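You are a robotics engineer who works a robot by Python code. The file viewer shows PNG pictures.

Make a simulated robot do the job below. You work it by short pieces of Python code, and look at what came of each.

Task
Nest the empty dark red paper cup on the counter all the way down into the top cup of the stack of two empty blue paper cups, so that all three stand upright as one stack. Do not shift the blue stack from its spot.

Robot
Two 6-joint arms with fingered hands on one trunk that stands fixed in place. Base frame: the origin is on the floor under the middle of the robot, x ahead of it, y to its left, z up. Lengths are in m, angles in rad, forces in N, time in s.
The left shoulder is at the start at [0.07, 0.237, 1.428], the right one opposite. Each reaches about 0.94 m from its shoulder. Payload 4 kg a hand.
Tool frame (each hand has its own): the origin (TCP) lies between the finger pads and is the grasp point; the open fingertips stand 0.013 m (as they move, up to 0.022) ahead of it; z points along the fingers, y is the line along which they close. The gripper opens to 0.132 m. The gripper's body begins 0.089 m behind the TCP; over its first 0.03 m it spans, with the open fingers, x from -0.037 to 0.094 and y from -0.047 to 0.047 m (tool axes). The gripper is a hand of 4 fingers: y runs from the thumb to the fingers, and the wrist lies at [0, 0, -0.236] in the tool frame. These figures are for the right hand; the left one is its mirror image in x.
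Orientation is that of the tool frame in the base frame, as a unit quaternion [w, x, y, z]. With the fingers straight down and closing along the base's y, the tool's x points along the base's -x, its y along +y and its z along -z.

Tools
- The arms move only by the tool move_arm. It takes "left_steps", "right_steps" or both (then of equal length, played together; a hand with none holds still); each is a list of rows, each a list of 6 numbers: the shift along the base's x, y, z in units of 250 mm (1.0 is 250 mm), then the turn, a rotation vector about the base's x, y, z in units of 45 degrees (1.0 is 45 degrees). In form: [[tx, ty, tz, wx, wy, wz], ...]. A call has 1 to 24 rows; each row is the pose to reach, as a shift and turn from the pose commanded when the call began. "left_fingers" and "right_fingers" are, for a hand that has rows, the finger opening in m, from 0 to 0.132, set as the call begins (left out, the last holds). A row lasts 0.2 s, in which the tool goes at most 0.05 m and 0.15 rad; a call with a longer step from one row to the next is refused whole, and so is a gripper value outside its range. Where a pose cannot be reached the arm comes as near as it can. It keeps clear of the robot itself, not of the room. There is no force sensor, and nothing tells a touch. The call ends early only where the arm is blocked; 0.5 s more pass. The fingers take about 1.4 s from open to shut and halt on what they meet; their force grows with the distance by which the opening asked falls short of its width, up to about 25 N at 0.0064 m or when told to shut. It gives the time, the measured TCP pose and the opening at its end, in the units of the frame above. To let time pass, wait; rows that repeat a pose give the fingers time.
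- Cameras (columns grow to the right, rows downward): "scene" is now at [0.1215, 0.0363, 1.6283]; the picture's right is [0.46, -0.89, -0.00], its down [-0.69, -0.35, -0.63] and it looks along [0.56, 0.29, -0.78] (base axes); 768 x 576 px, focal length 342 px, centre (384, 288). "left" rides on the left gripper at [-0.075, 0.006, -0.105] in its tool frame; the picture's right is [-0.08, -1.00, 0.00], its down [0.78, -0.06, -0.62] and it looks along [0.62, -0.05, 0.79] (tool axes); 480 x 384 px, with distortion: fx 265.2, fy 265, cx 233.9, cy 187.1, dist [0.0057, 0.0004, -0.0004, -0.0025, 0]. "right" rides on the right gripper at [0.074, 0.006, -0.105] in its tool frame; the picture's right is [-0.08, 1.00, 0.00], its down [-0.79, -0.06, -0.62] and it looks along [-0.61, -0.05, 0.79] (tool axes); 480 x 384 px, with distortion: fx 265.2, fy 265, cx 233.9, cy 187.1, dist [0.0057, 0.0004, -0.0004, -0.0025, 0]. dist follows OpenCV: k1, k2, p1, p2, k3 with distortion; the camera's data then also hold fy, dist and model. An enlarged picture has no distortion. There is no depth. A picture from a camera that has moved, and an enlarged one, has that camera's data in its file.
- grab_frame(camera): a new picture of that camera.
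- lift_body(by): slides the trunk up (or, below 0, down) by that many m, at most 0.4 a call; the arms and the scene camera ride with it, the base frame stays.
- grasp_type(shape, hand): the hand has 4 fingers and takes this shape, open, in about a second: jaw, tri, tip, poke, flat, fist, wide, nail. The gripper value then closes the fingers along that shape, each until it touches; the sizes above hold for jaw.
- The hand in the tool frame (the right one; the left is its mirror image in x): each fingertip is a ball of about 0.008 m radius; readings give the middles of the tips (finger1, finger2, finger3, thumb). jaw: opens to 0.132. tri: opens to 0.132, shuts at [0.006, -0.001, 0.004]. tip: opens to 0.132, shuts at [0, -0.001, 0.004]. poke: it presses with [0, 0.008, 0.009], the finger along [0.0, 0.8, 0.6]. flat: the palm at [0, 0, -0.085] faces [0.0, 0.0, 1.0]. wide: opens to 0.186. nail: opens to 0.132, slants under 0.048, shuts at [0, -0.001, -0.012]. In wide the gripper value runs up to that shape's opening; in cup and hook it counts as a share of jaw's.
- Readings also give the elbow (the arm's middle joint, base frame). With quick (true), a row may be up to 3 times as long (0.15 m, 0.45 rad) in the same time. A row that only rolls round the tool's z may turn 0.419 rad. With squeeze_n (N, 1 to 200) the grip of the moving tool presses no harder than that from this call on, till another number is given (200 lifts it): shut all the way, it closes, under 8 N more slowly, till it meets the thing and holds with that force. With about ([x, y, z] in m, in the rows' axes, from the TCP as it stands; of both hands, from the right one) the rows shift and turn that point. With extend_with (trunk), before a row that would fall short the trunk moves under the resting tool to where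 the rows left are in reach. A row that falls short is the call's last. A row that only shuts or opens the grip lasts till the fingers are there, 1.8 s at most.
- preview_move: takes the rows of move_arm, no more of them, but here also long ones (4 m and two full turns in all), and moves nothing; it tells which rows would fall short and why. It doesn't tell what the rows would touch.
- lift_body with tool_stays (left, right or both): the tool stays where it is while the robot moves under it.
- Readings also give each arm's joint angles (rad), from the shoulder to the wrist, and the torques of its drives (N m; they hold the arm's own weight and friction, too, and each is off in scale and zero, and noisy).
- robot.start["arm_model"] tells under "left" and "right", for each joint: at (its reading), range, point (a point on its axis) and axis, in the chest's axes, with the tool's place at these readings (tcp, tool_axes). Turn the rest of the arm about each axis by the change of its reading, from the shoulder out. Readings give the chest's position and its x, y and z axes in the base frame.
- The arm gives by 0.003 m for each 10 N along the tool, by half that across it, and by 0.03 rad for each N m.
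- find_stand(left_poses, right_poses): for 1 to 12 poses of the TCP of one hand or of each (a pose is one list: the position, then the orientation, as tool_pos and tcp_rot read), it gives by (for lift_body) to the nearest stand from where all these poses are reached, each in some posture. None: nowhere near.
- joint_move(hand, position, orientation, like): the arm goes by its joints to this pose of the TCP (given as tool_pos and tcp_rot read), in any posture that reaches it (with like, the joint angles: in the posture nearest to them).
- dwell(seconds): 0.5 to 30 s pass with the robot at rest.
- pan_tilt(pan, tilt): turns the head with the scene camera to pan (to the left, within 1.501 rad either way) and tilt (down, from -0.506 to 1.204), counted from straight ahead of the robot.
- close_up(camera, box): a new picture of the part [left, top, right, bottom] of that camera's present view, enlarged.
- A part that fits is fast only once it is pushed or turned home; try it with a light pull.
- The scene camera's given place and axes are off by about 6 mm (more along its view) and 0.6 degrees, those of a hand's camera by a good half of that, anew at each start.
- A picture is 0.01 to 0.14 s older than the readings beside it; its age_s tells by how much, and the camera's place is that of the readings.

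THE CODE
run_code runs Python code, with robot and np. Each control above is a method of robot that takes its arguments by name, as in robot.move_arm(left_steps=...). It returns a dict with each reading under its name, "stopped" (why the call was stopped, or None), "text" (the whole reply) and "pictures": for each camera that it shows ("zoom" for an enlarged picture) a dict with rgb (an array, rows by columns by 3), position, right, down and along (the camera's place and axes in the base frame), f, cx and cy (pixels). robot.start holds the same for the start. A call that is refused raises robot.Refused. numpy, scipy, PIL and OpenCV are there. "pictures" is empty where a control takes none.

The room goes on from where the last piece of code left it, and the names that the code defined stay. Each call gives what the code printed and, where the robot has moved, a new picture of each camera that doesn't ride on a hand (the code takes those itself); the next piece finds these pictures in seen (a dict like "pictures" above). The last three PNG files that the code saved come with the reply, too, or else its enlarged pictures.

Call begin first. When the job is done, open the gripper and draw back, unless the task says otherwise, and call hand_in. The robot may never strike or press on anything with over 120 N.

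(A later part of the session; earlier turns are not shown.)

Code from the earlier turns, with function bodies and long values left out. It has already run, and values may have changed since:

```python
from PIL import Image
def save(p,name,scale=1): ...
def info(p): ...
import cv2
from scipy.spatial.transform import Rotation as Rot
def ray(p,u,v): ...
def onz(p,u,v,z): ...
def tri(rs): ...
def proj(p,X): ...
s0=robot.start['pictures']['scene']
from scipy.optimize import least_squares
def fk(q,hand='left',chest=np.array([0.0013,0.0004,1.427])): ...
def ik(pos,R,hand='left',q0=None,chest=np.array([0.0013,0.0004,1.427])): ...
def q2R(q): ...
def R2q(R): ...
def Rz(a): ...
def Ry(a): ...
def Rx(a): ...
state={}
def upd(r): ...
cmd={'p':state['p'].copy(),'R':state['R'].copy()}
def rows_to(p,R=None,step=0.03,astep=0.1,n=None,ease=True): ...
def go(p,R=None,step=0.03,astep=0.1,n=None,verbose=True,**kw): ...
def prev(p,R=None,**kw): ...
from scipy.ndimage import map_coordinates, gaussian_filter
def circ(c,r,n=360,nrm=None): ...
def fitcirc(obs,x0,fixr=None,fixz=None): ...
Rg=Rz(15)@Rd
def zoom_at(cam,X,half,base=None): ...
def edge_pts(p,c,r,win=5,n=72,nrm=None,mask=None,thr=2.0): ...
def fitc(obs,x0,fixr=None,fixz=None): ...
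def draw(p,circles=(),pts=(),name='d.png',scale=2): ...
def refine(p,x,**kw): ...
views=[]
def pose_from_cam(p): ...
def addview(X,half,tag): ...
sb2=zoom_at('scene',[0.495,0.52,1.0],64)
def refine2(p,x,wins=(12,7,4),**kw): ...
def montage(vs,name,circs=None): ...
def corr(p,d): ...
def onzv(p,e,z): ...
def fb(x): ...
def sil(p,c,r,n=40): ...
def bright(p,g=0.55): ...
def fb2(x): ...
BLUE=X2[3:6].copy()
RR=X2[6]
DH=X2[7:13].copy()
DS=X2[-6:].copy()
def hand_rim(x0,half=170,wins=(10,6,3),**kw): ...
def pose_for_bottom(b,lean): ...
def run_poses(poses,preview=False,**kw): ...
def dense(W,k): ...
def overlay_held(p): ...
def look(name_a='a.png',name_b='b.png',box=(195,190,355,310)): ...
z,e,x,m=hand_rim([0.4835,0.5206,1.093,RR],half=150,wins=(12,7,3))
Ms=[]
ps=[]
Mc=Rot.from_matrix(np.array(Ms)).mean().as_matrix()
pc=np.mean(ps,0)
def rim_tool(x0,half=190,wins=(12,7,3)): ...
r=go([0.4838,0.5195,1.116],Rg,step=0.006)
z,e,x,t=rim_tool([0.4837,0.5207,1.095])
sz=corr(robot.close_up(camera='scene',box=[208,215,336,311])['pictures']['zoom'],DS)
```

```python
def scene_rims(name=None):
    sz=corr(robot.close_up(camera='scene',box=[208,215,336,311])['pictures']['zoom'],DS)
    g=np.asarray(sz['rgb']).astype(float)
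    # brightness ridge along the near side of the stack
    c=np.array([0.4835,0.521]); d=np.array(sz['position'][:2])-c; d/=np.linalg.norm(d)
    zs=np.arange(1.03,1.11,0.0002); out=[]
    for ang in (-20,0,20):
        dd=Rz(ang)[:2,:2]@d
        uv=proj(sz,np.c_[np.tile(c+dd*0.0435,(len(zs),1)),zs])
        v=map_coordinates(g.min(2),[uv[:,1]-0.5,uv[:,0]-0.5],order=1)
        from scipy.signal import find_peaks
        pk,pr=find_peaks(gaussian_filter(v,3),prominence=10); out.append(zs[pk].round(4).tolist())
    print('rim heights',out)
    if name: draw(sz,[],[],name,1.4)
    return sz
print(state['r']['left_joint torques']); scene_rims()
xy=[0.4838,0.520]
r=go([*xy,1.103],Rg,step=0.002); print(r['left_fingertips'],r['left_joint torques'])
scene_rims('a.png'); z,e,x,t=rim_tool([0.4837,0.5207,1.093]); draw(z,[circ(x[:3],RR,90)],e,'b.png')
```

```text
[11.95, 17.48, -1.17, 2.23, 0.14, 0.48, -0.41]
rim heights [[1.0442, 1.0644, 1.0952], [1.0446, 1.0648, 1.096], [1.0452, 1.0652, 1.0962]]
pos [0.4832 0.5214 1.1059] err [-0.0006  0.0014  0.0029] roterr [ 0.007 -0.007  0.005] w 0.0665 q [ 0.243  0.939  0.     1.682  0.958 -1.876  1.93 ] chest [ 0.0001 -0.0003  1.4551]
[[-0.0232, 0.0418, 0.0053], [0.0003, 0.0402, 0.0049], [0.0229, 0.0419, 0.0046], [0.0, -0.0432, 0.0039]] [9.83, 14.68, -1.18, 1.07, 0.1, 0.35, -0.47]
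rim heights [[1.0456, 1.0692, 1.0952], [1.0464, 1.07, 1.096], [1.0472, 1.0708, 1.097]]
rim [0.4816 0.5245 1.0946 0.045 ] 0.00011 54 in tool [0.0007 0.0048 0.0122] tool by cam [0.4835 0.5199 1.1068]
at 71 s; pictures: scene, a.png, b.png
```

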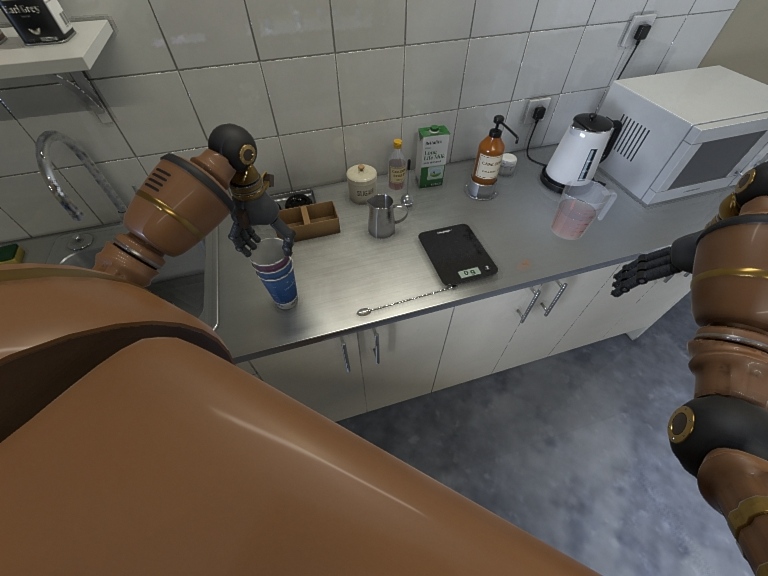

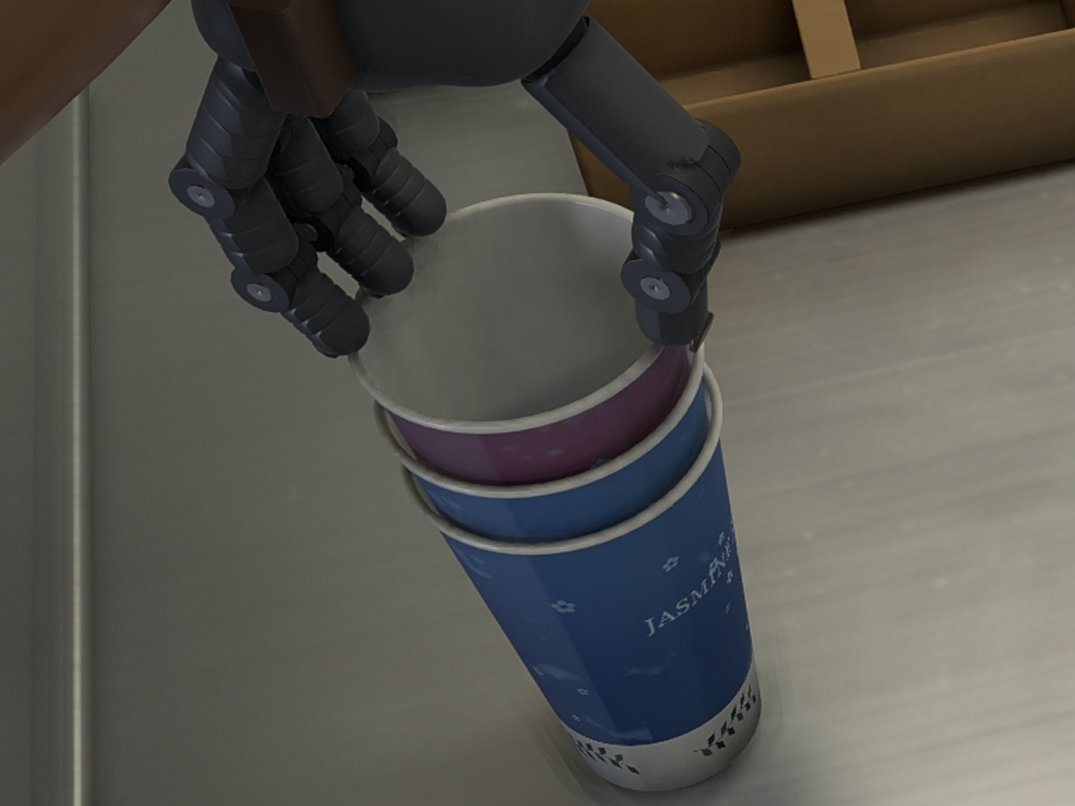

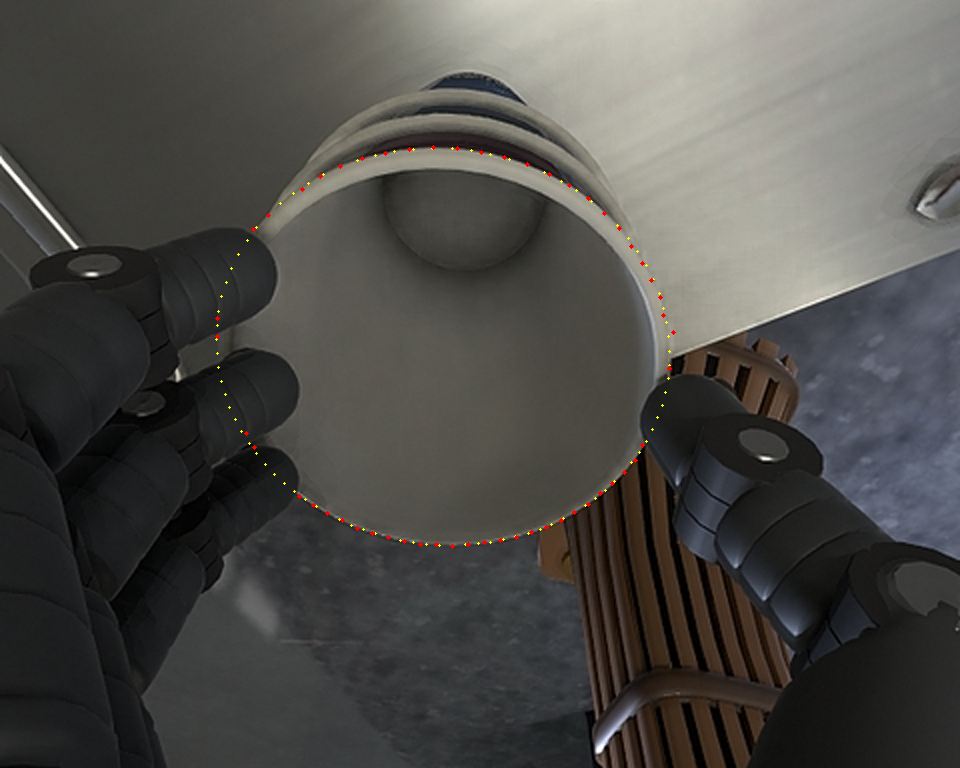

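```python
szp=scene_rims()
r=go([*xy,1.125],Rg,step=0.004); print(r['left_fingertips'],r['left_joint torques'])
sza=scene_rims('a.png'); z,e,x,t=rim_tool([0.4825,0.523,1.094],half=160); draw(z,[circ(x[:3],RR,90)],e,'b.png')
```

```text
rim heights [[1.0458, 1.072, 1.096], [1.0468, 1.0728, 1.0972], [1.0478, 1.0738, 1.0984]]
pos [0.4841 0.5216 1.1278] err [0.0003 0.0016 0.0028] roterr [ 0.003 -0.006  0.005] w 0.0662 q [ 0.267  0.967  0.     1.7    0.997 -1.906  1.95 ] chest [0.0004 0.0002 1.4551]
[[-0.0227, 0.0407, 0.005], [0.0003, 0.0402, 0.0058], [0.0229, 0.0402, 0.0057], [0.0, -0.0432, 0.0039]] [12.93, 16.76, -1.15, 1.65, 0.0, 0.31, -0.48]
rim heights [[1.0458, 1.0722, 1.096], [1.0464, 1.073, 1.0974], [1.0476, 1.0738, 1.098]]
rim [0.4835 0.5231 1.0952 0.045 ] 0.0001 62 in tool [-0.0004  0.0024  0.0318] tool by cam [0.4837 0.5206 1.127 ]
at 76 s; pictures: scene, a.png, b.png
```

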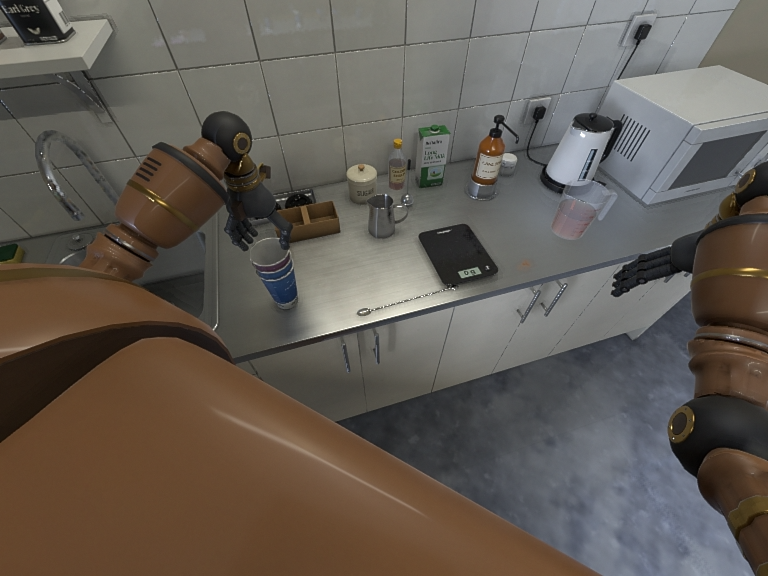

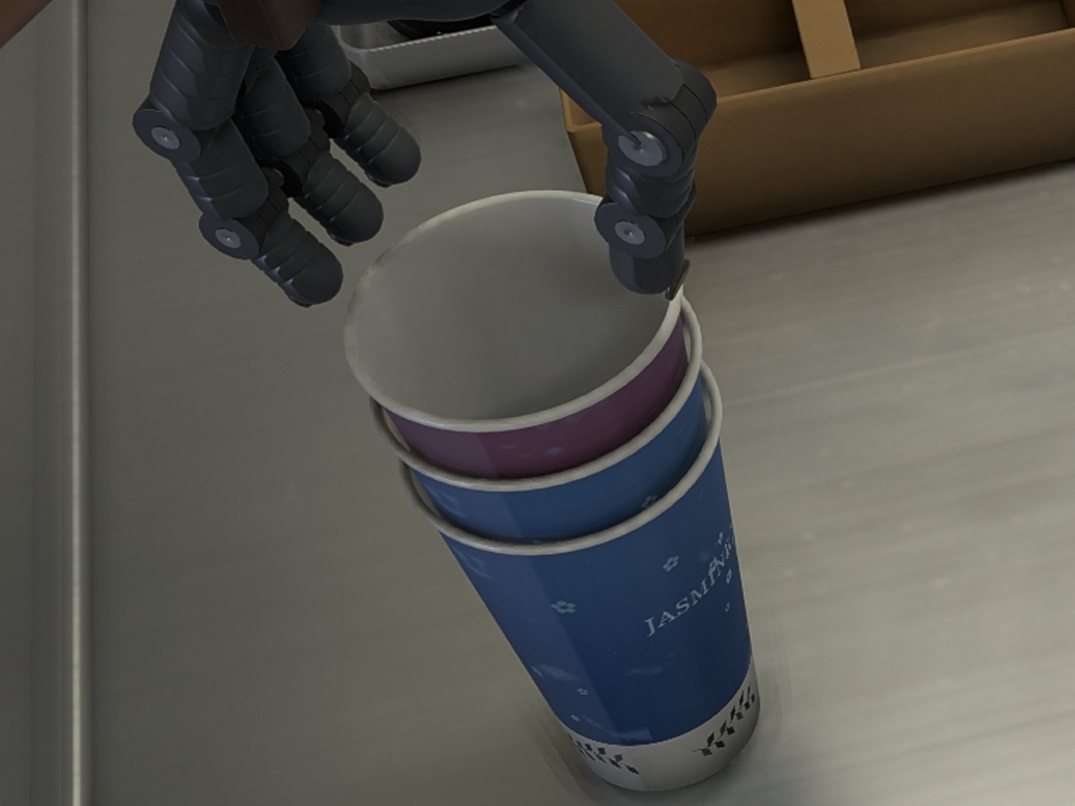

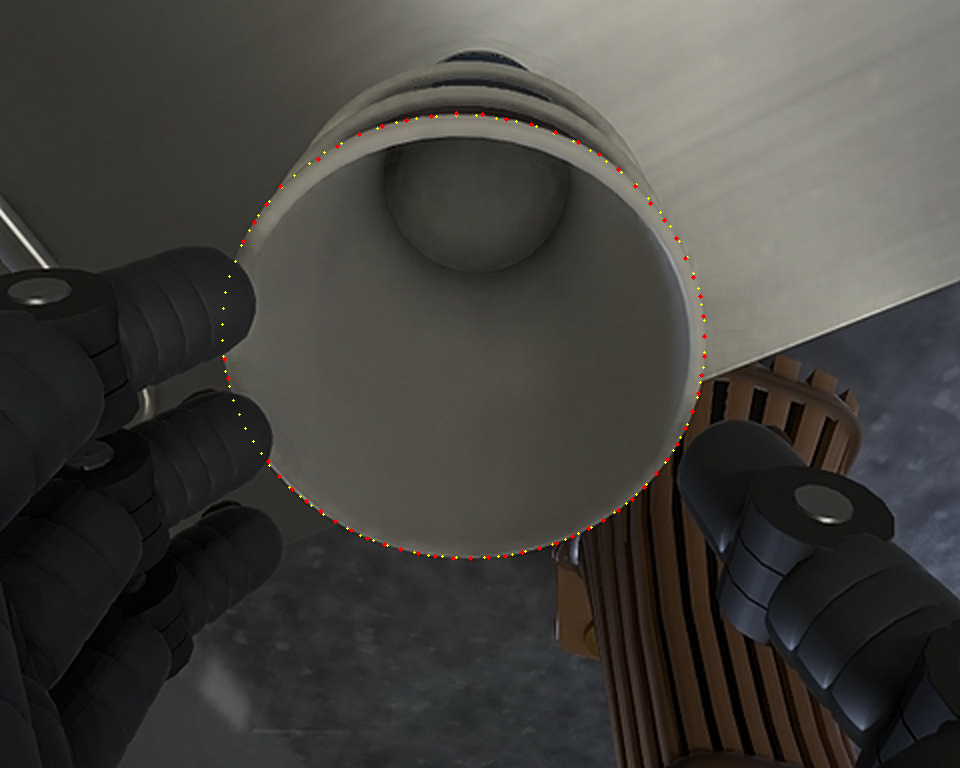

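```python
import os,glob
print(sorted(os.listdir('.'))[-70:])
big=corr(robot.close_up(camera='scene',box=[240,240,312,294])['pictures']['zoom'],DS); save(bright(big,0.7),'a.png',1.4)
```

```text
['.link', '.mark', '.new', '.shown', 'a.png', 'b.png', 'c.png', 'l.png', 'now.json', 'pics', 'printed.txt', 'r.png', 't.jpg', 'z.png', 'zb.png', 'zr.png']
at 76 s; pictures: a.png
```

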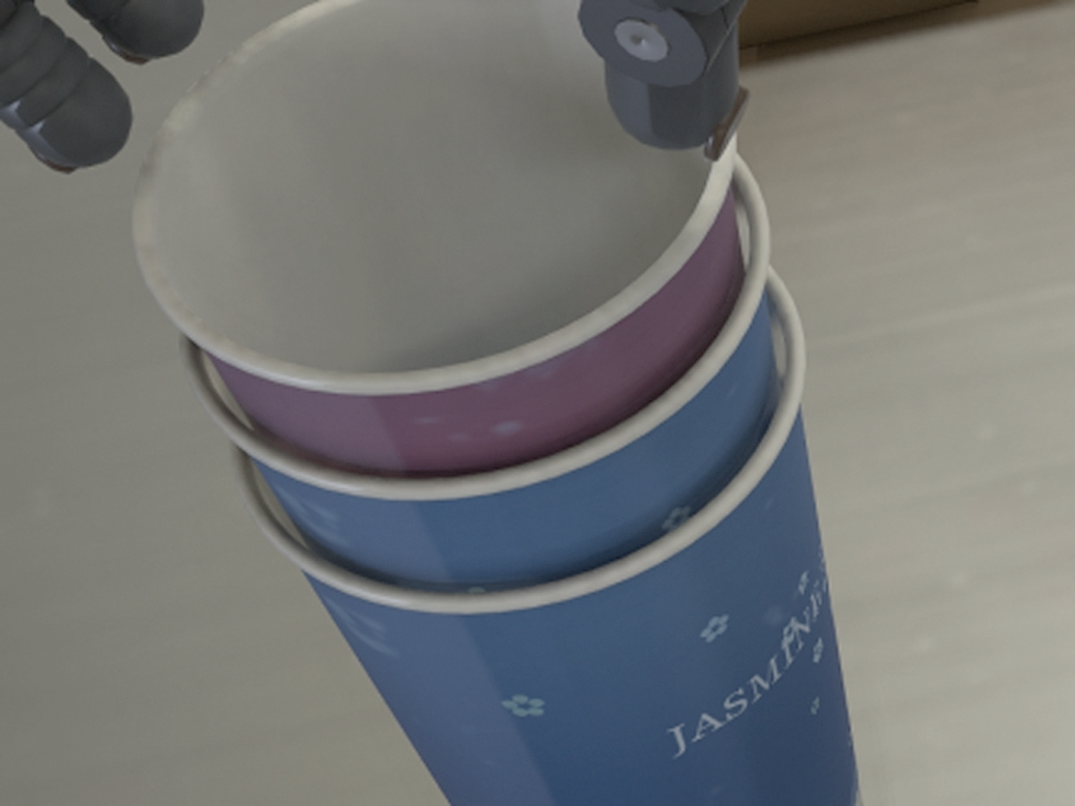

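```python
def unwrap(p,c,zr,depth=0.05,a0=140,a1=330):
    ang=np.radians(np.arange(a0,a1,0.2)); dz=np.arange(-0.004,depth,0.00025)
    A,D=np.meshgrid(ang,dz); r=0.0422-0.1*D
    P=np.stack([c[0]+r*np.cos(A),c[1]+r*np.sin(A),zr-D],-1).reshape(-1,3)
    uv=proj(p,P).reshape(*A.shape,2).astype(np.float32)
    im=cv2.remap(np.asarray(p['rgb']).astype(np.uint8),uv[...,0]-0.5,uv[...,1]-0.5,cv2.INTER_CUBIC)
    im=(255*(im/255.)**0.7).astype(np.uint8).copy()
    for a in range(a0,a1,10):
        u=int((a-a0)/0.2); cv2.line(im,(u,0),(u,8),(255,255,0),1); cv2.putText(im,str(a),(u+2,14),0,0.35,(255,255,0),1)
    return im
sb2c=corr(sb2,DS)
c1=[0.4835,0.5231]
ims=[unwrap(sb2c,BLUE,1.0644),unwrap(sb2c,BLUE,1.0452),unwrap(sza,c1,1.095),unwrap(sza,c1,1.0712),unwrap(sza,c1,1.045)]
Image.fromarray(np.vstack(ims)).save('a.png')
```

```text
at 76 s; pictures: a.png
```

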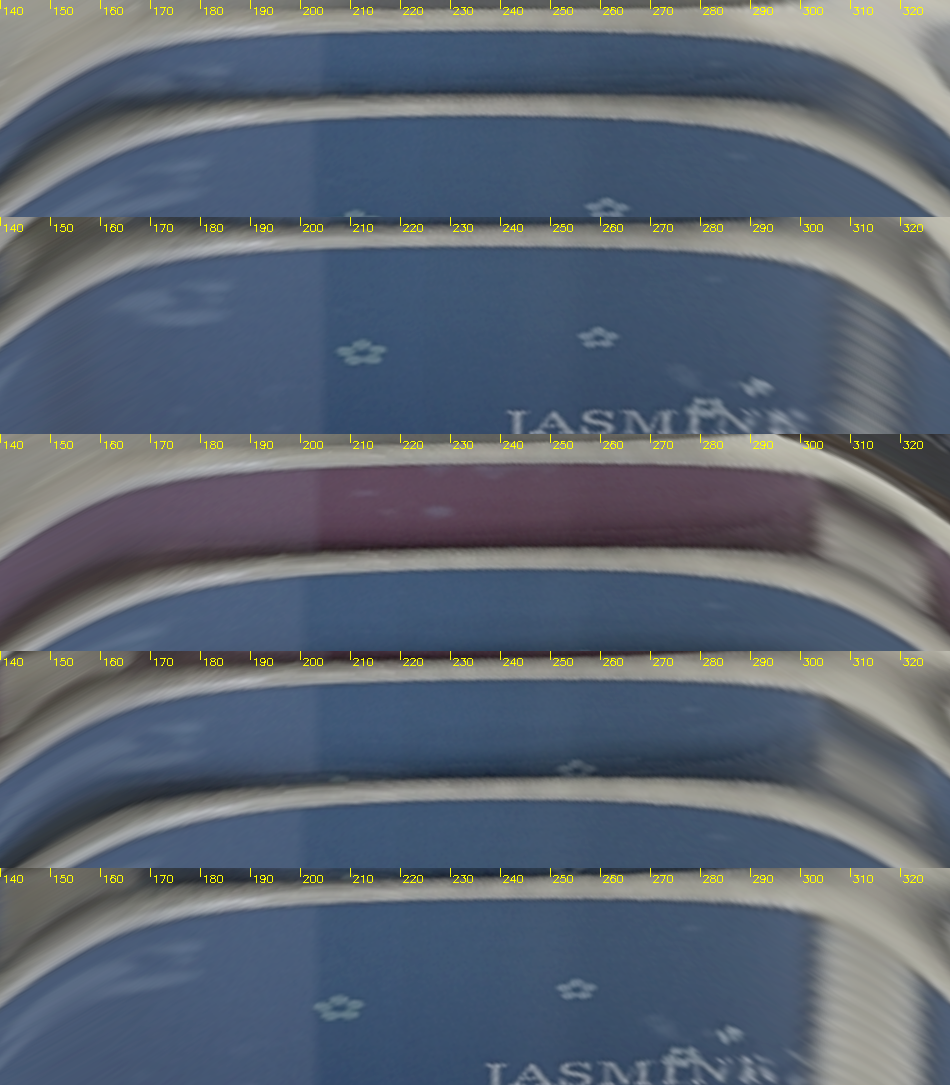

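```python
xy=[0.4832,0.5222]
r=go([*xy,1.112],Rg,step=0.004); z,e,x,t=rim_tool([0.4835,0.523,1.095]); print(r['left_joint torques'])
for zz in (1.105,1.103,1.101):
    r=go([*xy,zz],Rg,n=3,verbose=False); print(zz,state['p'],r['left_joint torques'],r['left_fingertips']); sz=scene_rims()
r=robot.dwell(seconds=2); upd(r); print(state['p'],r['left_joint torques'])
sz=scene_rims('a.png'); z,e,x,t=rim_tool([0.4835,0.523,1.092]); draw(z,[circ(x[:3],RR,90)],e,'b.png')
```

```text
pos [0.4826 0.524  1.1146] err [-0.0006  0.0018  0.0026] roterr [ 0.003 -0.006  0.005] w 0.0662 q [ 0.241  0.963  0.     1.689  0.988 -1.874  1.939] chest [0.0007 0.0002 1.4546]
rim [0.4817 0.5235 1.095  0.045 ] 0.00011 58 in tool [-0.0004  0.0003  0.0185] tool by cam [0.4814 0.5231 1.1135]
[12.36, 17.6, -1.17, 2.27, 0.14, 0.46, -0.39]
1.105 [0.4826 0.5235 1.1091] [11.4, 16.72, -1.14, 1.53, 0.1, 0.43, -0.45] [[-0.0227, 0.0407, 0.005], [0.0003, 0.0402, 0.0058], [0.0229, 0.0402, 0.0057], [0.0, -0.0432, 0.0039]]
rim heights [[1.0442, 1.0704, 1.0944], [1.0444, 1.0706, 1.0946], [1.0448, 1.0506, 1.0706, 1.095]]
1.103 [0.4824 0.5231 1.1086] [9.05, 15.1, -1.08, 0.79, 0.05, 0.35, -0.44] [[-0.0227, 0.0407, 0.005], [-0.0005, 0.042, 0.005], [0.0229, 0.0402, 0.0057], [-0.0002, -0.0425, 0.0027]]
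rim heights [[1.0402, 1.0668, 1.091], [1.0412, 1.0676, 1.0922], [1.0422, 1.0682, 1.0932]]
1.101 [0.4822 0.5239 1.1028] [12.92, 16.39, -1.21, 2.24, 0.0, 0.28, -0.43] [[-0.0227, 0.0407, 0.005], [0.0, 0.041, 0.0055], [0.0229, 0.0402, 0.0057], [0.0003, -0.0431, 0.0045]]
rim heights [[1.0492, 1.075], [1.0672, 1.0916], [1.0742, 1.107]]
[0.4825 0.5237 1.1027] [12.44, 16.99, -1.14, 2.12, 0.05, 0.36, -0.44]
rim heights [[1.0468, 1.0788], [1.0744], [1.0542, 1.0868]]
rim [0.4855 0.5245 1.0952 0.045 ] 0.00039 22 in tool [-0.0025  0.0013  0.0061] tool by cam [0.4835 0.5225 1.1013]
at 84 s; pictures: scene, a.png, b.png
```

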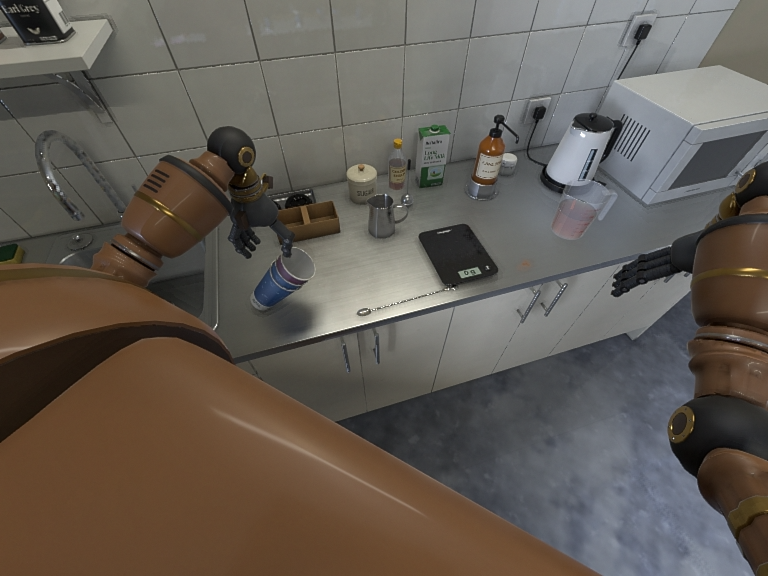

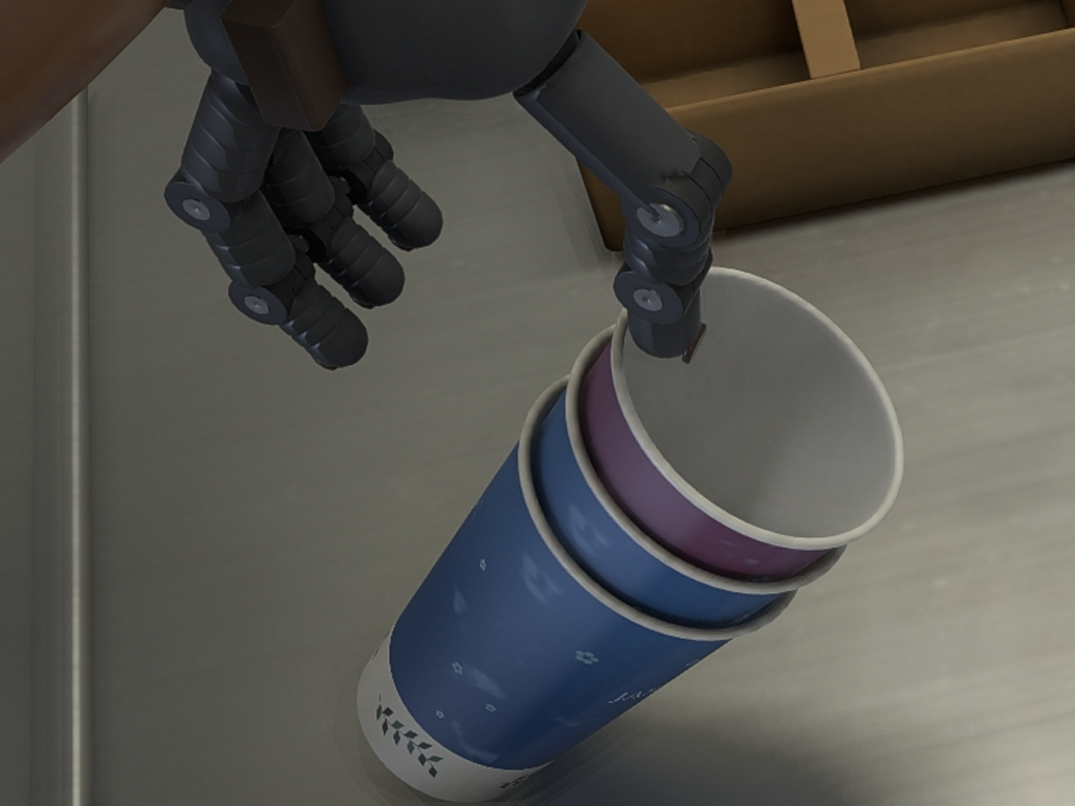

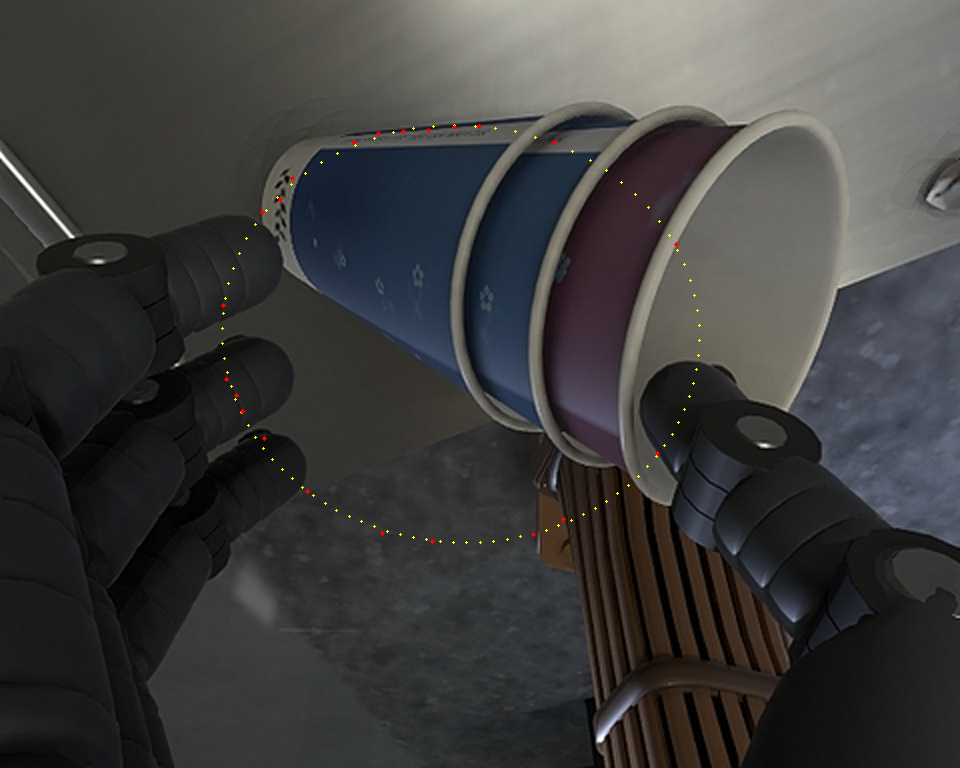

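```python
def axis_frame(a):
    a=np.array(a)/np.linalg.norm(a); u=np.cross(a,[1,0,0.]); u/=np.linalg.norm(u); return u,np.cross(a,u),a
def circ3(c,a,r,n=120):
    u,v,a=axis_frame(a); t=np.linspace(0,2*np.pi,n,endpoint=False); return np.array(c)+r*(np.outer(np.cos(t),u)+np.outer(np.sin(t),v))
def ax(x): 
    a=np.array([x[0],x[1],1.]); return a/np.linalg.norm(a)
def fit3(obs,x0):
    # obs: (pic, pts, depth below red rim, radius, tube)
    def f(x):
        res=[]; a=ax(x[3:5])
        for p,pts,dep,rad,tube in obs:
            C=circ3(x[:3]-a*dep,a,rad,1440)
            for u,v in pts:
                o,d=ray(p,u,v); D=np.cross(C-o,d); k=np.argmin(np.linalg.norm(D,axis=1)); w=(C[k]-o)-d*((C[k]-o)@d)
                cc=x[:3]-a*dep; wc=(cc-o)-d*((cc-o)@d)
                res.append(np.linalg.norm(w)*np.sign(w@(wc-w))-tube)
        return np.array(res)
    s=least_squares(f,x0,x_scale=[0.001]*3+[0.02]*2,diff_step=1e-4); return s.x,np.sqrt(np.mean(s.fun**2))
sp=[(u/1.4,v/1.4) for u,v in [(720,268),(800,298),(870,365),(903,455),(885,520),(820,549),(740,528),(670,475),(622,405),(611,355)]]
hp=[(u/2,v/2) for u,v in [(800,110),(835,135),(849,200),(838,290),(815,370),(665,505),(628,470),(619,400),(635,300),(680,200),(740,130)]]
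sbp=[(u/1.4,v/1.4) for u,v in [(357,700),(372,748),(420,790)]]
hbp=[(u/2,v/2) for u,v in [(262,195),(280,155),(310,138)]]
xx,e_=fit3([(sz,sp,0,0.0433,0.0017),(z,hp,0,0.0433,0.0017)],[0.48,0.47,1.06,-0.05,-0.8]); print(xx,e_)
xx,e_=fit3([(sz,sp,0,0.0433,0.0017),(z,hp,0,0.0433,0.0017),(sz,sbp,0.183,0.029,0),(z,hbp,0.183,0.029,0)],xx); print(xx,e_)
A=ax(xx[3:]); C0=xx[:3]; B0=C0-A*0.183; print('axis',A,'tilt',np.degrees(np.arccos(A[2])),'az',np.degrees(np.arctan2(A[1],A[0])),'base',B0)
hd=np.r_[A[:2],0]/np.linalg.norm(A[:2]); dn=hd*A[2]-np.array([0,0,1.])*np.linalg.norm(A[:2])
PIV=B0+dn*0.029; print('pivot',PIV,'top point',C0-dn*0.0433)
tips=np.array(state['r']['left_fingertips'])@state['R'].T+state['p']; print(tips)
th=tips[3]-C0; print('thumb: along',th@A,'down',th@dn,'side',th@np.cross(A,dn))
cs=[circ3(C0,A,0.045),circ3(C0-A*0.024,A,0.045),circ3(C0-A*0.05,A,0.045),circ3(B0,A,0.029,60)]
draw(z,cs+[sil(z,tips[3],0.009)],[],'b.png')
sw=corr(robot.close_up(camera='scene',box=[190,210,390,360])['pictures']['zoom'],DS)
draw(sw,cs+[circ([BLUE[0],BLUE[1],0.912],0.029,40)],[],'a.png',1.4)
```

```text
[ 0.50334869  0.46244489  1.06791215  0.4746798  -0.77926358] 0.0003815410674485346
[ 0.503552    0.46287431  1.06735317  0.45899428 -0.81209405] 0.0009835296229835282
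axis [ 0.33563438 -0.5938346   0.7312387 ] tilt 43.00966070749448 az -60.52493450193256 base [0.44213091 0.57154604 0.93353649]
pivot [0.45256517 0.5530848  0.91375496] top point [0.48797257 0.49043885 1.09688904]
[[0.49369337 0.56895866 1.09788934]
 [0.47172078 0.56326439 1.09724866]
 [0.4498436  0.55645549 1.09690544]
 [0.49360036 0.48205863 1.09814718]]
thumb: along 0.007785350517092066 down -0.036798515424133905 side 0.0007759488018943503
at 84 s; pictures: b.png, a.png
```

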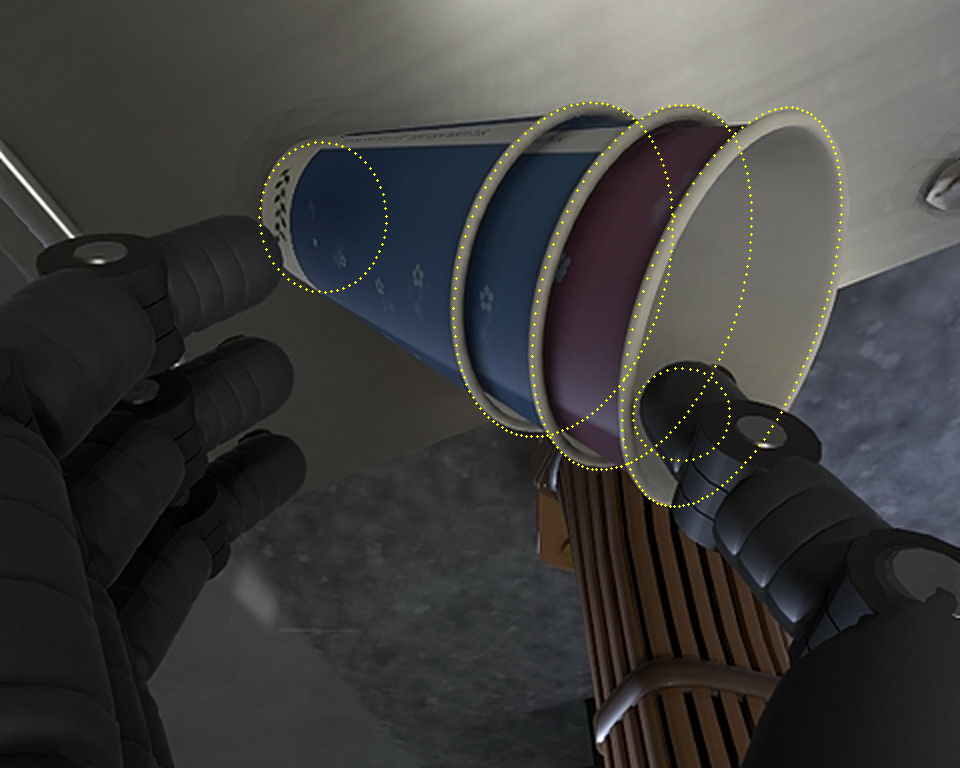

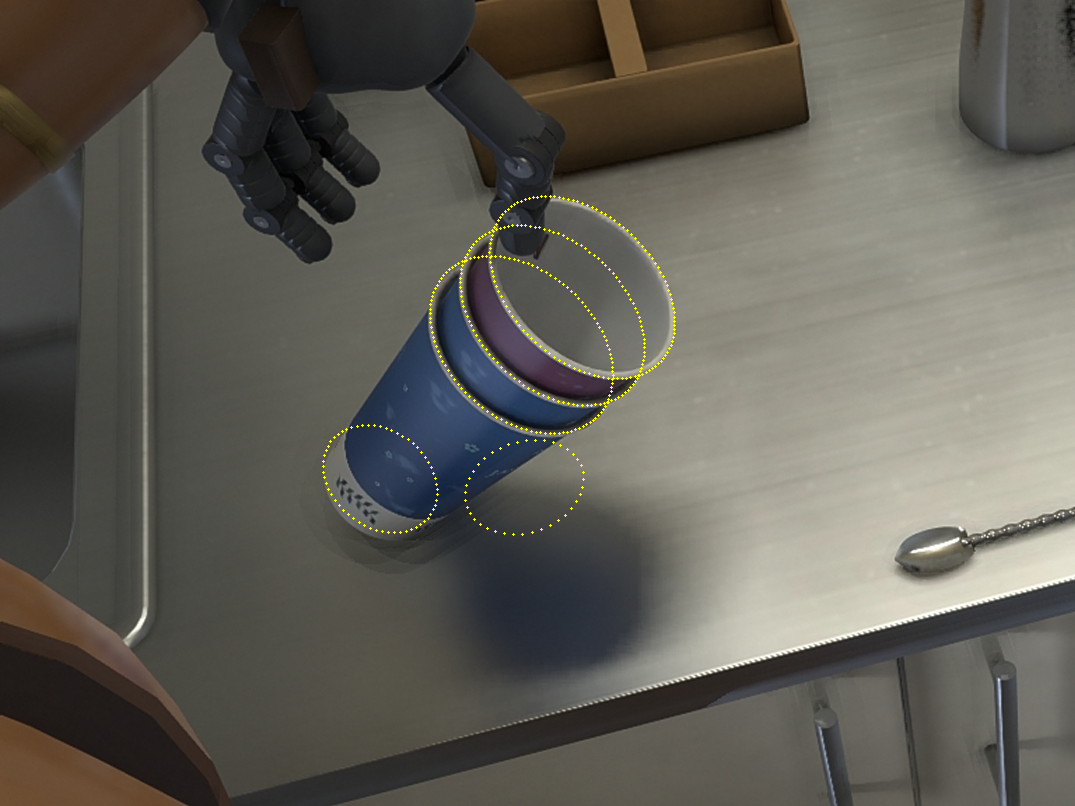

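```python
def model_at(th,piv=None,h=None):
    piv=PIV if piv is None else piv; h=hd if h is None else h
    t=np.radians(th); a=h*np.sin(t)+np.array([0,0,1.])*np.cos(t); d=h*np.cos(t)-np.array([0,0,1.])*np.sin(t)
    B=piv-d*0.029; C=B+a*0.183
    return C,a,d,B
def show(th,box=(190,210,350,330)):
    C,a,d,B=model_at(th); cs=[circ3(C,a,0.045,60),circ3(B,a,0.029,40)]
    sw=corr(robot.close_up(camera='scene',box=list(box))['pictures']['zoom'],DS); draw(sw,cs,[],'a.png',1.4)
    h=corr(robot.close_up(camera='left',box=[70,20,410,292])['pictures']['zoom'],DH); draw(h,cs,[],'b.png',2)
    return sw,h
r=go(cmd['p'],n=3,left_fingers=0.04,squeeze_n=3); print(r['left_fingertips'])
sw,h=show(39)
```

```text
pos [0.4825 0.5237 1.1026] err [-0.0007  0.0015  0.0016] roterr [ 0.005 -0.005  0.005] w 0.04 q [ 0.232  0.944  0.     1.679  0.963 -1.862  1.927] chest [0.0002 0.0001 1.4543]
[[-0.0231, 0.0272, 0.0046], [-0.0004, 0.0289, 0.0047], [0.023, 0.0279, 0.0045], [-0.0001, -0.0302, 0.003]]
at 85 s; pictures: scene, a.png, b.png
```

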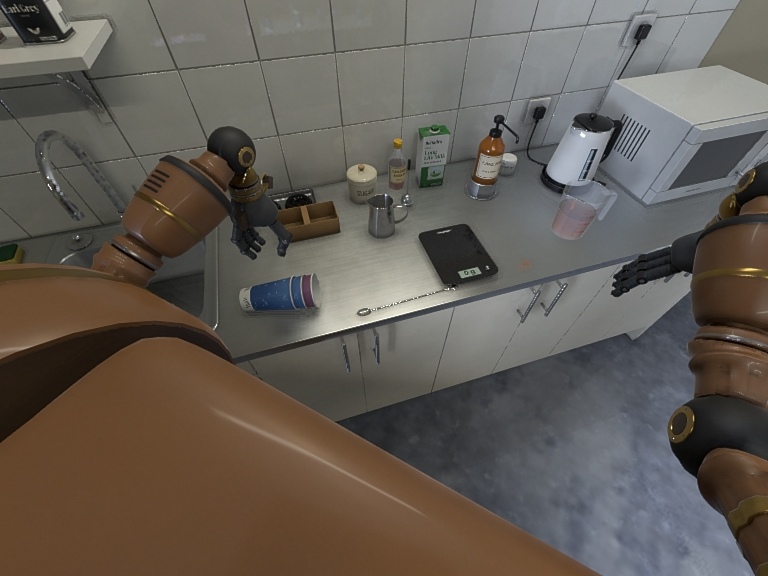

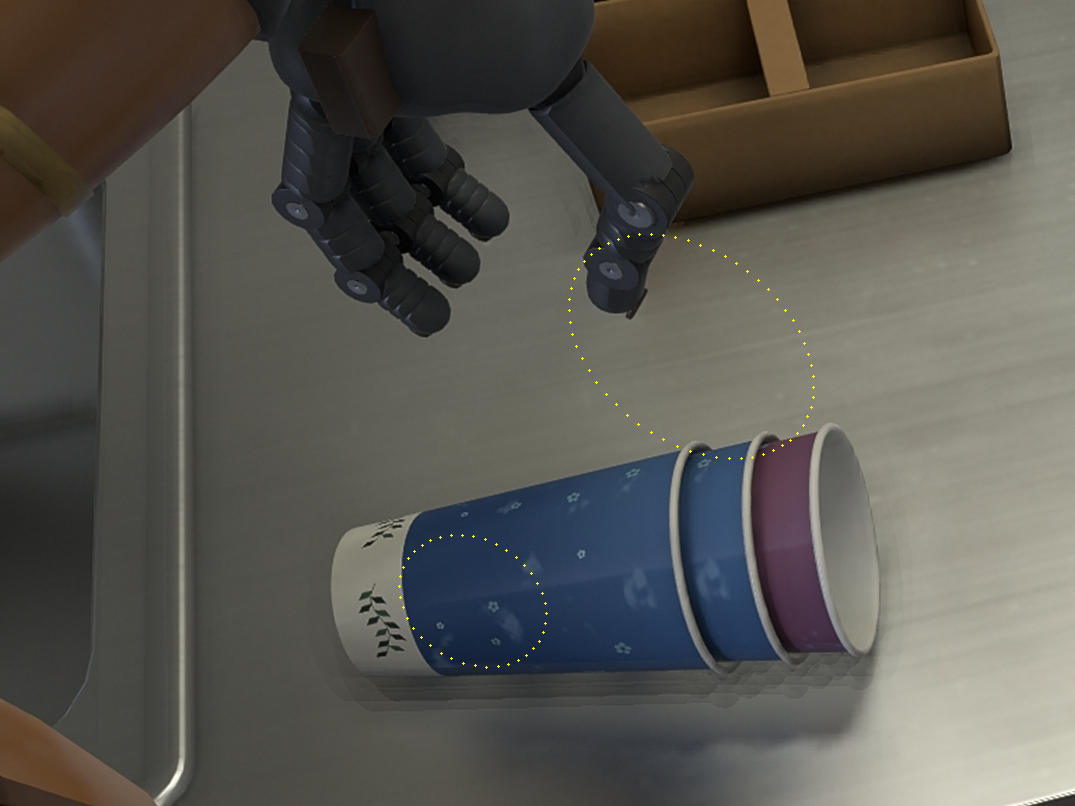

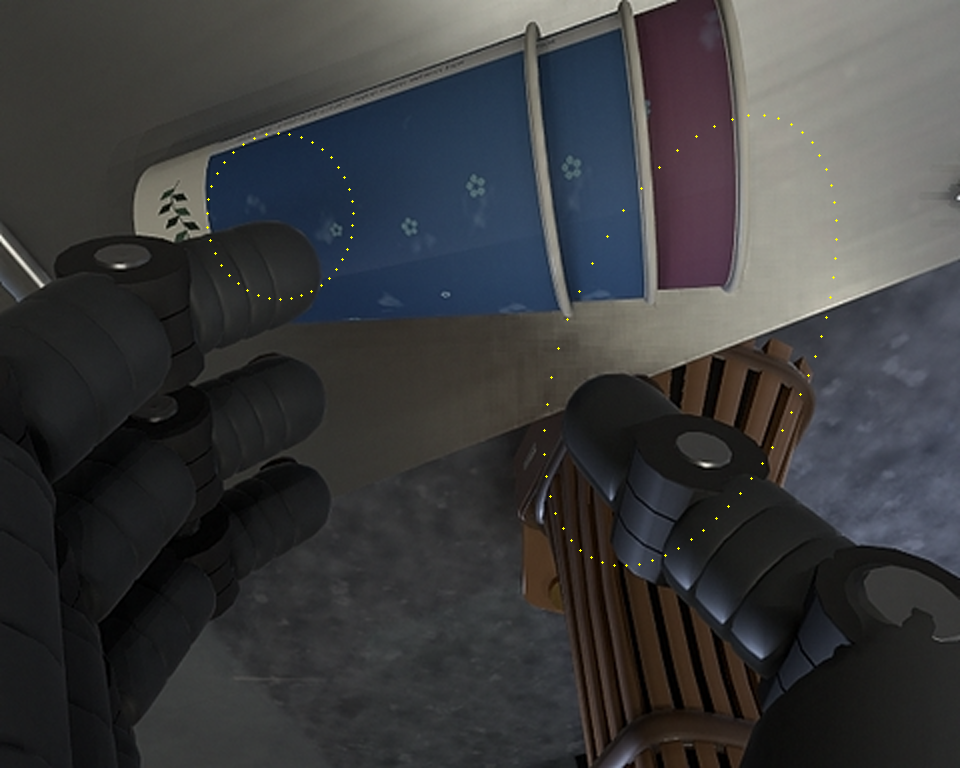

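```python
sw2=corr(robot.close_up(camera='scene',box=[190,210,350,330])['pictures']['zoom'],DS)
print(np.abs(sw2['rgb'].astype(float)-sw['rgb']).mean())
sw3=corr(robot.close_up(camera='scene',box=[200,240,360,360])['pictures']['zoom'],DS); save(sw3,'a.png',1.4)
h3r=robot.grab_frame(camera='left'); h3=corr(h3r['pictures']['left'],DH); save(h3,'b.png',2)
```

```text
0.8246241440007716
at 85 s; pictures: a.png, b.png
```

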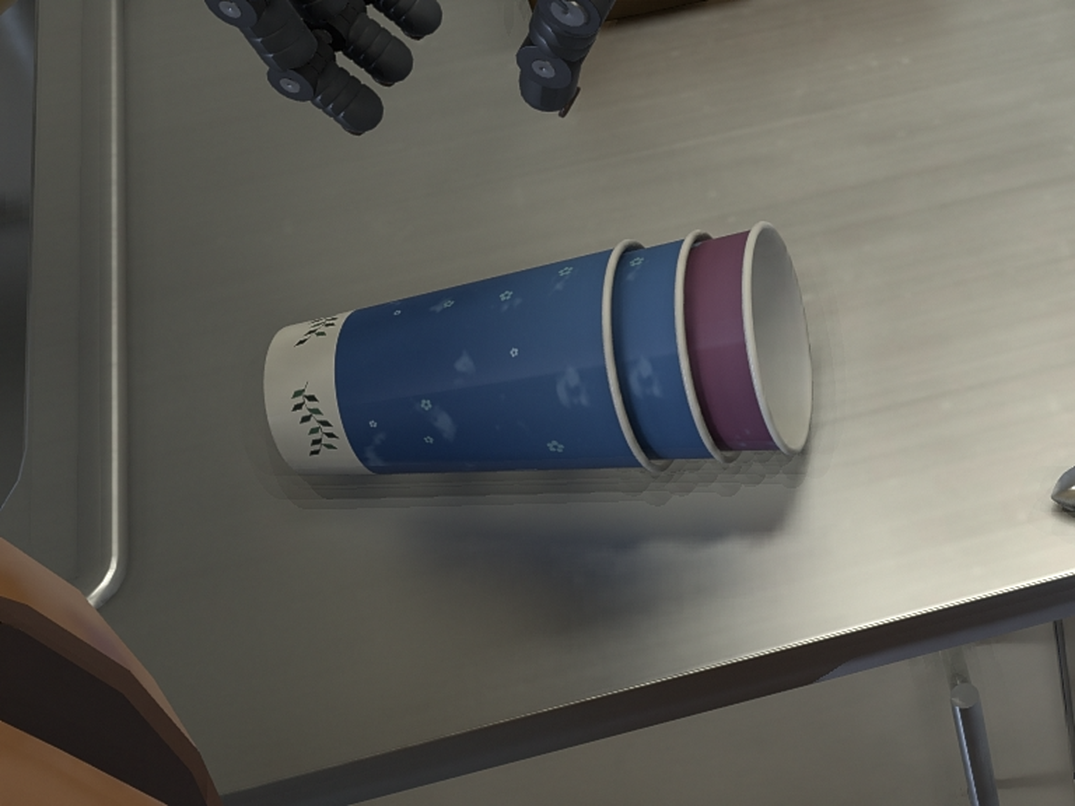

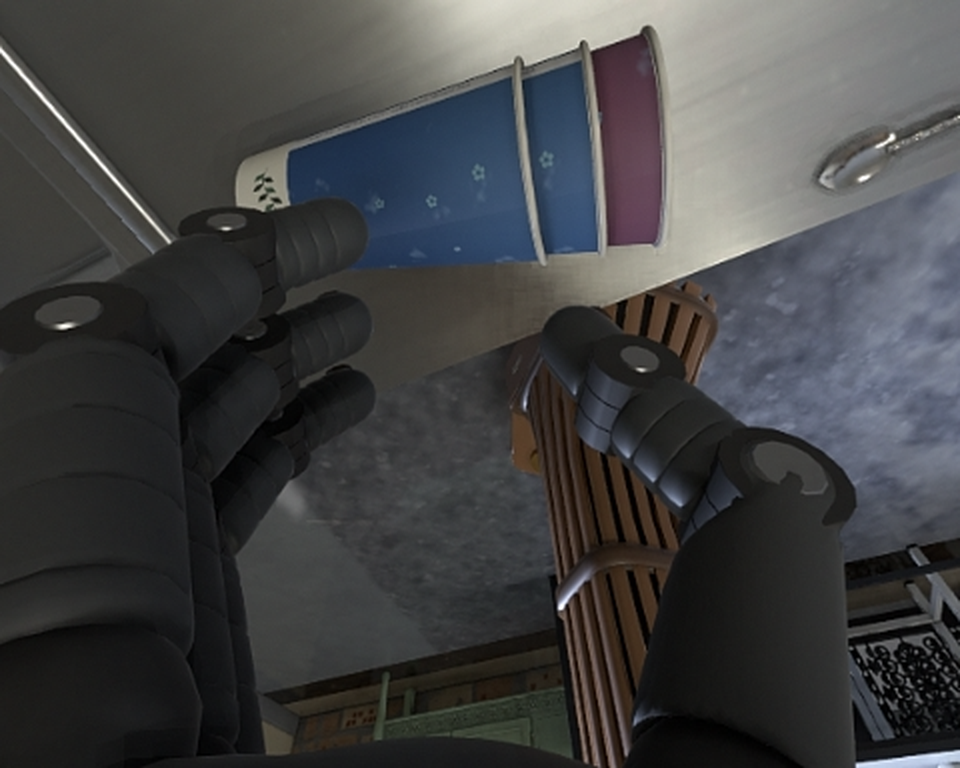

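```python
def sil_res(p,pts,c,a,rad,tube):
    C=circ3(c,a,rad,720); res=[]
    for u,v in pts:
        o,d=ray(p,u,v); Wv=(C-o)-np.outer((C-o)@d,d); n=np.linalg.norm(Wv,axis=1); k=np.argmin(n)
        # refine on segment
        best=n[k]; w=Wv[k]
        for j in (k-1,(k+1)%720):
            e=Wv[j]-Wv[k]; t=np.clip(-(Wv[k]@e)/(e@e+1e-18),0,1); ww=Wv[k]+t*e
            if np.linalg.norm(ww)<best: best=np.linalg.norm(ww); w=ww
        wc=(c-o)-d*((c-o)@d)
        res.append(best*np.sign(w@(wc-w))-tube)
    return res
S=lambda L,k:[(u/k,v/k) for u,v in L]
o_red=S([(765,221),(790,255),(808,320),(813,390),(806,438),(792,456),(768,430),(750,360),(743,280),(750,235)],1.4)
o_mid=S([(697,230),(678,260),(675,320),(684,385),(705,445),(727,463)],1.4)
o_low=S([(628,239),(606,270),(602,330),(612,395),(636,455),(657,472)],1.4)
o_base=S([(284,327),(268,350),(264,390),(274,440),(297,470)],1.4)
def avec(az,el): return np.array([np.cos(az)*np.cos(el),np.sin(az)*np.cos(el),np.sin(el)])
def f(x):
    B=x[:3]; a=avec(x[3],x[4]); L,g1,g2=x[5:8]
    r=sil_res(sw3,o_red,B+a*(L+g1+g2),a,0.0433,0.0017)+sil_res(sw3,o_mid,B+a*(L+g1),a,0.0433,0.0017)+sil_res(sw3,o_low,B+a*L,a,0.0433,0.0017)+sil_res(sw3,o_base,B,a,0.029,0)
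    r+=sil_res(h3,S([(648,25),(664,70),(670,150),(668,220),(660,247)],2),B+a*(L+g1+g2),a,0.0433,0.0017)+sil_res(h3,S([(583,40),(602,256)],2),B+a*(L+g1),a,0.0433,0.0017)+sil_res(h3,S([(518,56),(543,266)],2),B+a*L,a,0.0433,0.0017)+sil_res(h3,S([(236,180),(245,160)],2),B,a,0.029,0)
    return np.array(r)
s=least_squares(f,[0.43,0.6,0.942,-1.08,0.08,0.132,0.026,0.024],x_scale=[0.001]*3+[0.01]*2+[0.001]*3,loss='soft_l1',f_scale=0.001); xl=s.x
print(xl.round(4),np.degrees(xl[3:5]),np.sqrt(np.mean(s.fun**2)))
LB=xl[:3]; LA=avec(xl[3],xl[4]); print('lowest base',LB[2]-0.029,'rims',[(LB+LA*d)[2]-0.045 for d in np.cumsum(xl[5:8])],'mouth',LB+LA*xl[5:8].sum())
cs=[circ3(LB,LA,0.029,50)]+[circ3(LB+LA*d,LA,0.045,70) for d in np.cumsum(xl[5:8])]
draw(sw3,cs,[],'a.png',1.4); draw(h3,cs,[],'b.png',2)
print('edge',onz(sw3,225/1.4,790/1.4,0.912),onz(sw3,1070/1.4,574/1.4,0.912),'sink rim',onz(sw3,120/1.4,560/1.4,0.912),onz(sw3,120/1.4,20/1.4,0.912))
sc=corr(seen['scene'],DS)
print('faucet base',onz(sc,135,228,0.912),'box',[onz(sc,u,v,0.912).round(3) for u,v in [(278,244),(340,233)]])
sc0=corr(s0,DS)
print('spout',tri([ray(sc0,68,208),ray(sc,78,217)]),'arc',tri([ray(sc0,40,121),ray(sc,52,133)]))
```

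```text
[ 0.4199  0.6053  0.9369 -1.0068  0.1093  0.1356  0.0269  0.0252] [-57.68777453   6.26060786] 0.0002822961505434386
lowest base 0.907857918887074 rims [np.float64(0.9066414015404741), np.float64(0.9095735055368744), np.float64(0.9123187534412693)] mouth [0.51957077 0.44762838 0.95731875]
edge [0.28710835 0.52983525 0.912     ] [0.50393919 0.31274486 0.912     ] sink rim [0.34036695 0.63291426 0.912     ] [0.55536971 0.84708356 0.912     ]
faucet base [0.48135391 1.13112342 0.912     ] box [array([0.639, 0.681, 0.912]), array([0.769, 0.54 , 0.912])]
spout (array([0.33112816, 0.92762382, 1.14696133]), [0.0014477217903333568, 0.0014477217903334923]) arc (array([0.41502252, 0.98796027, 1.2868692 ]), [0.001975993345994288, 0.0019759933459944333])
at 85 s; pictures: a.png, b.png
```

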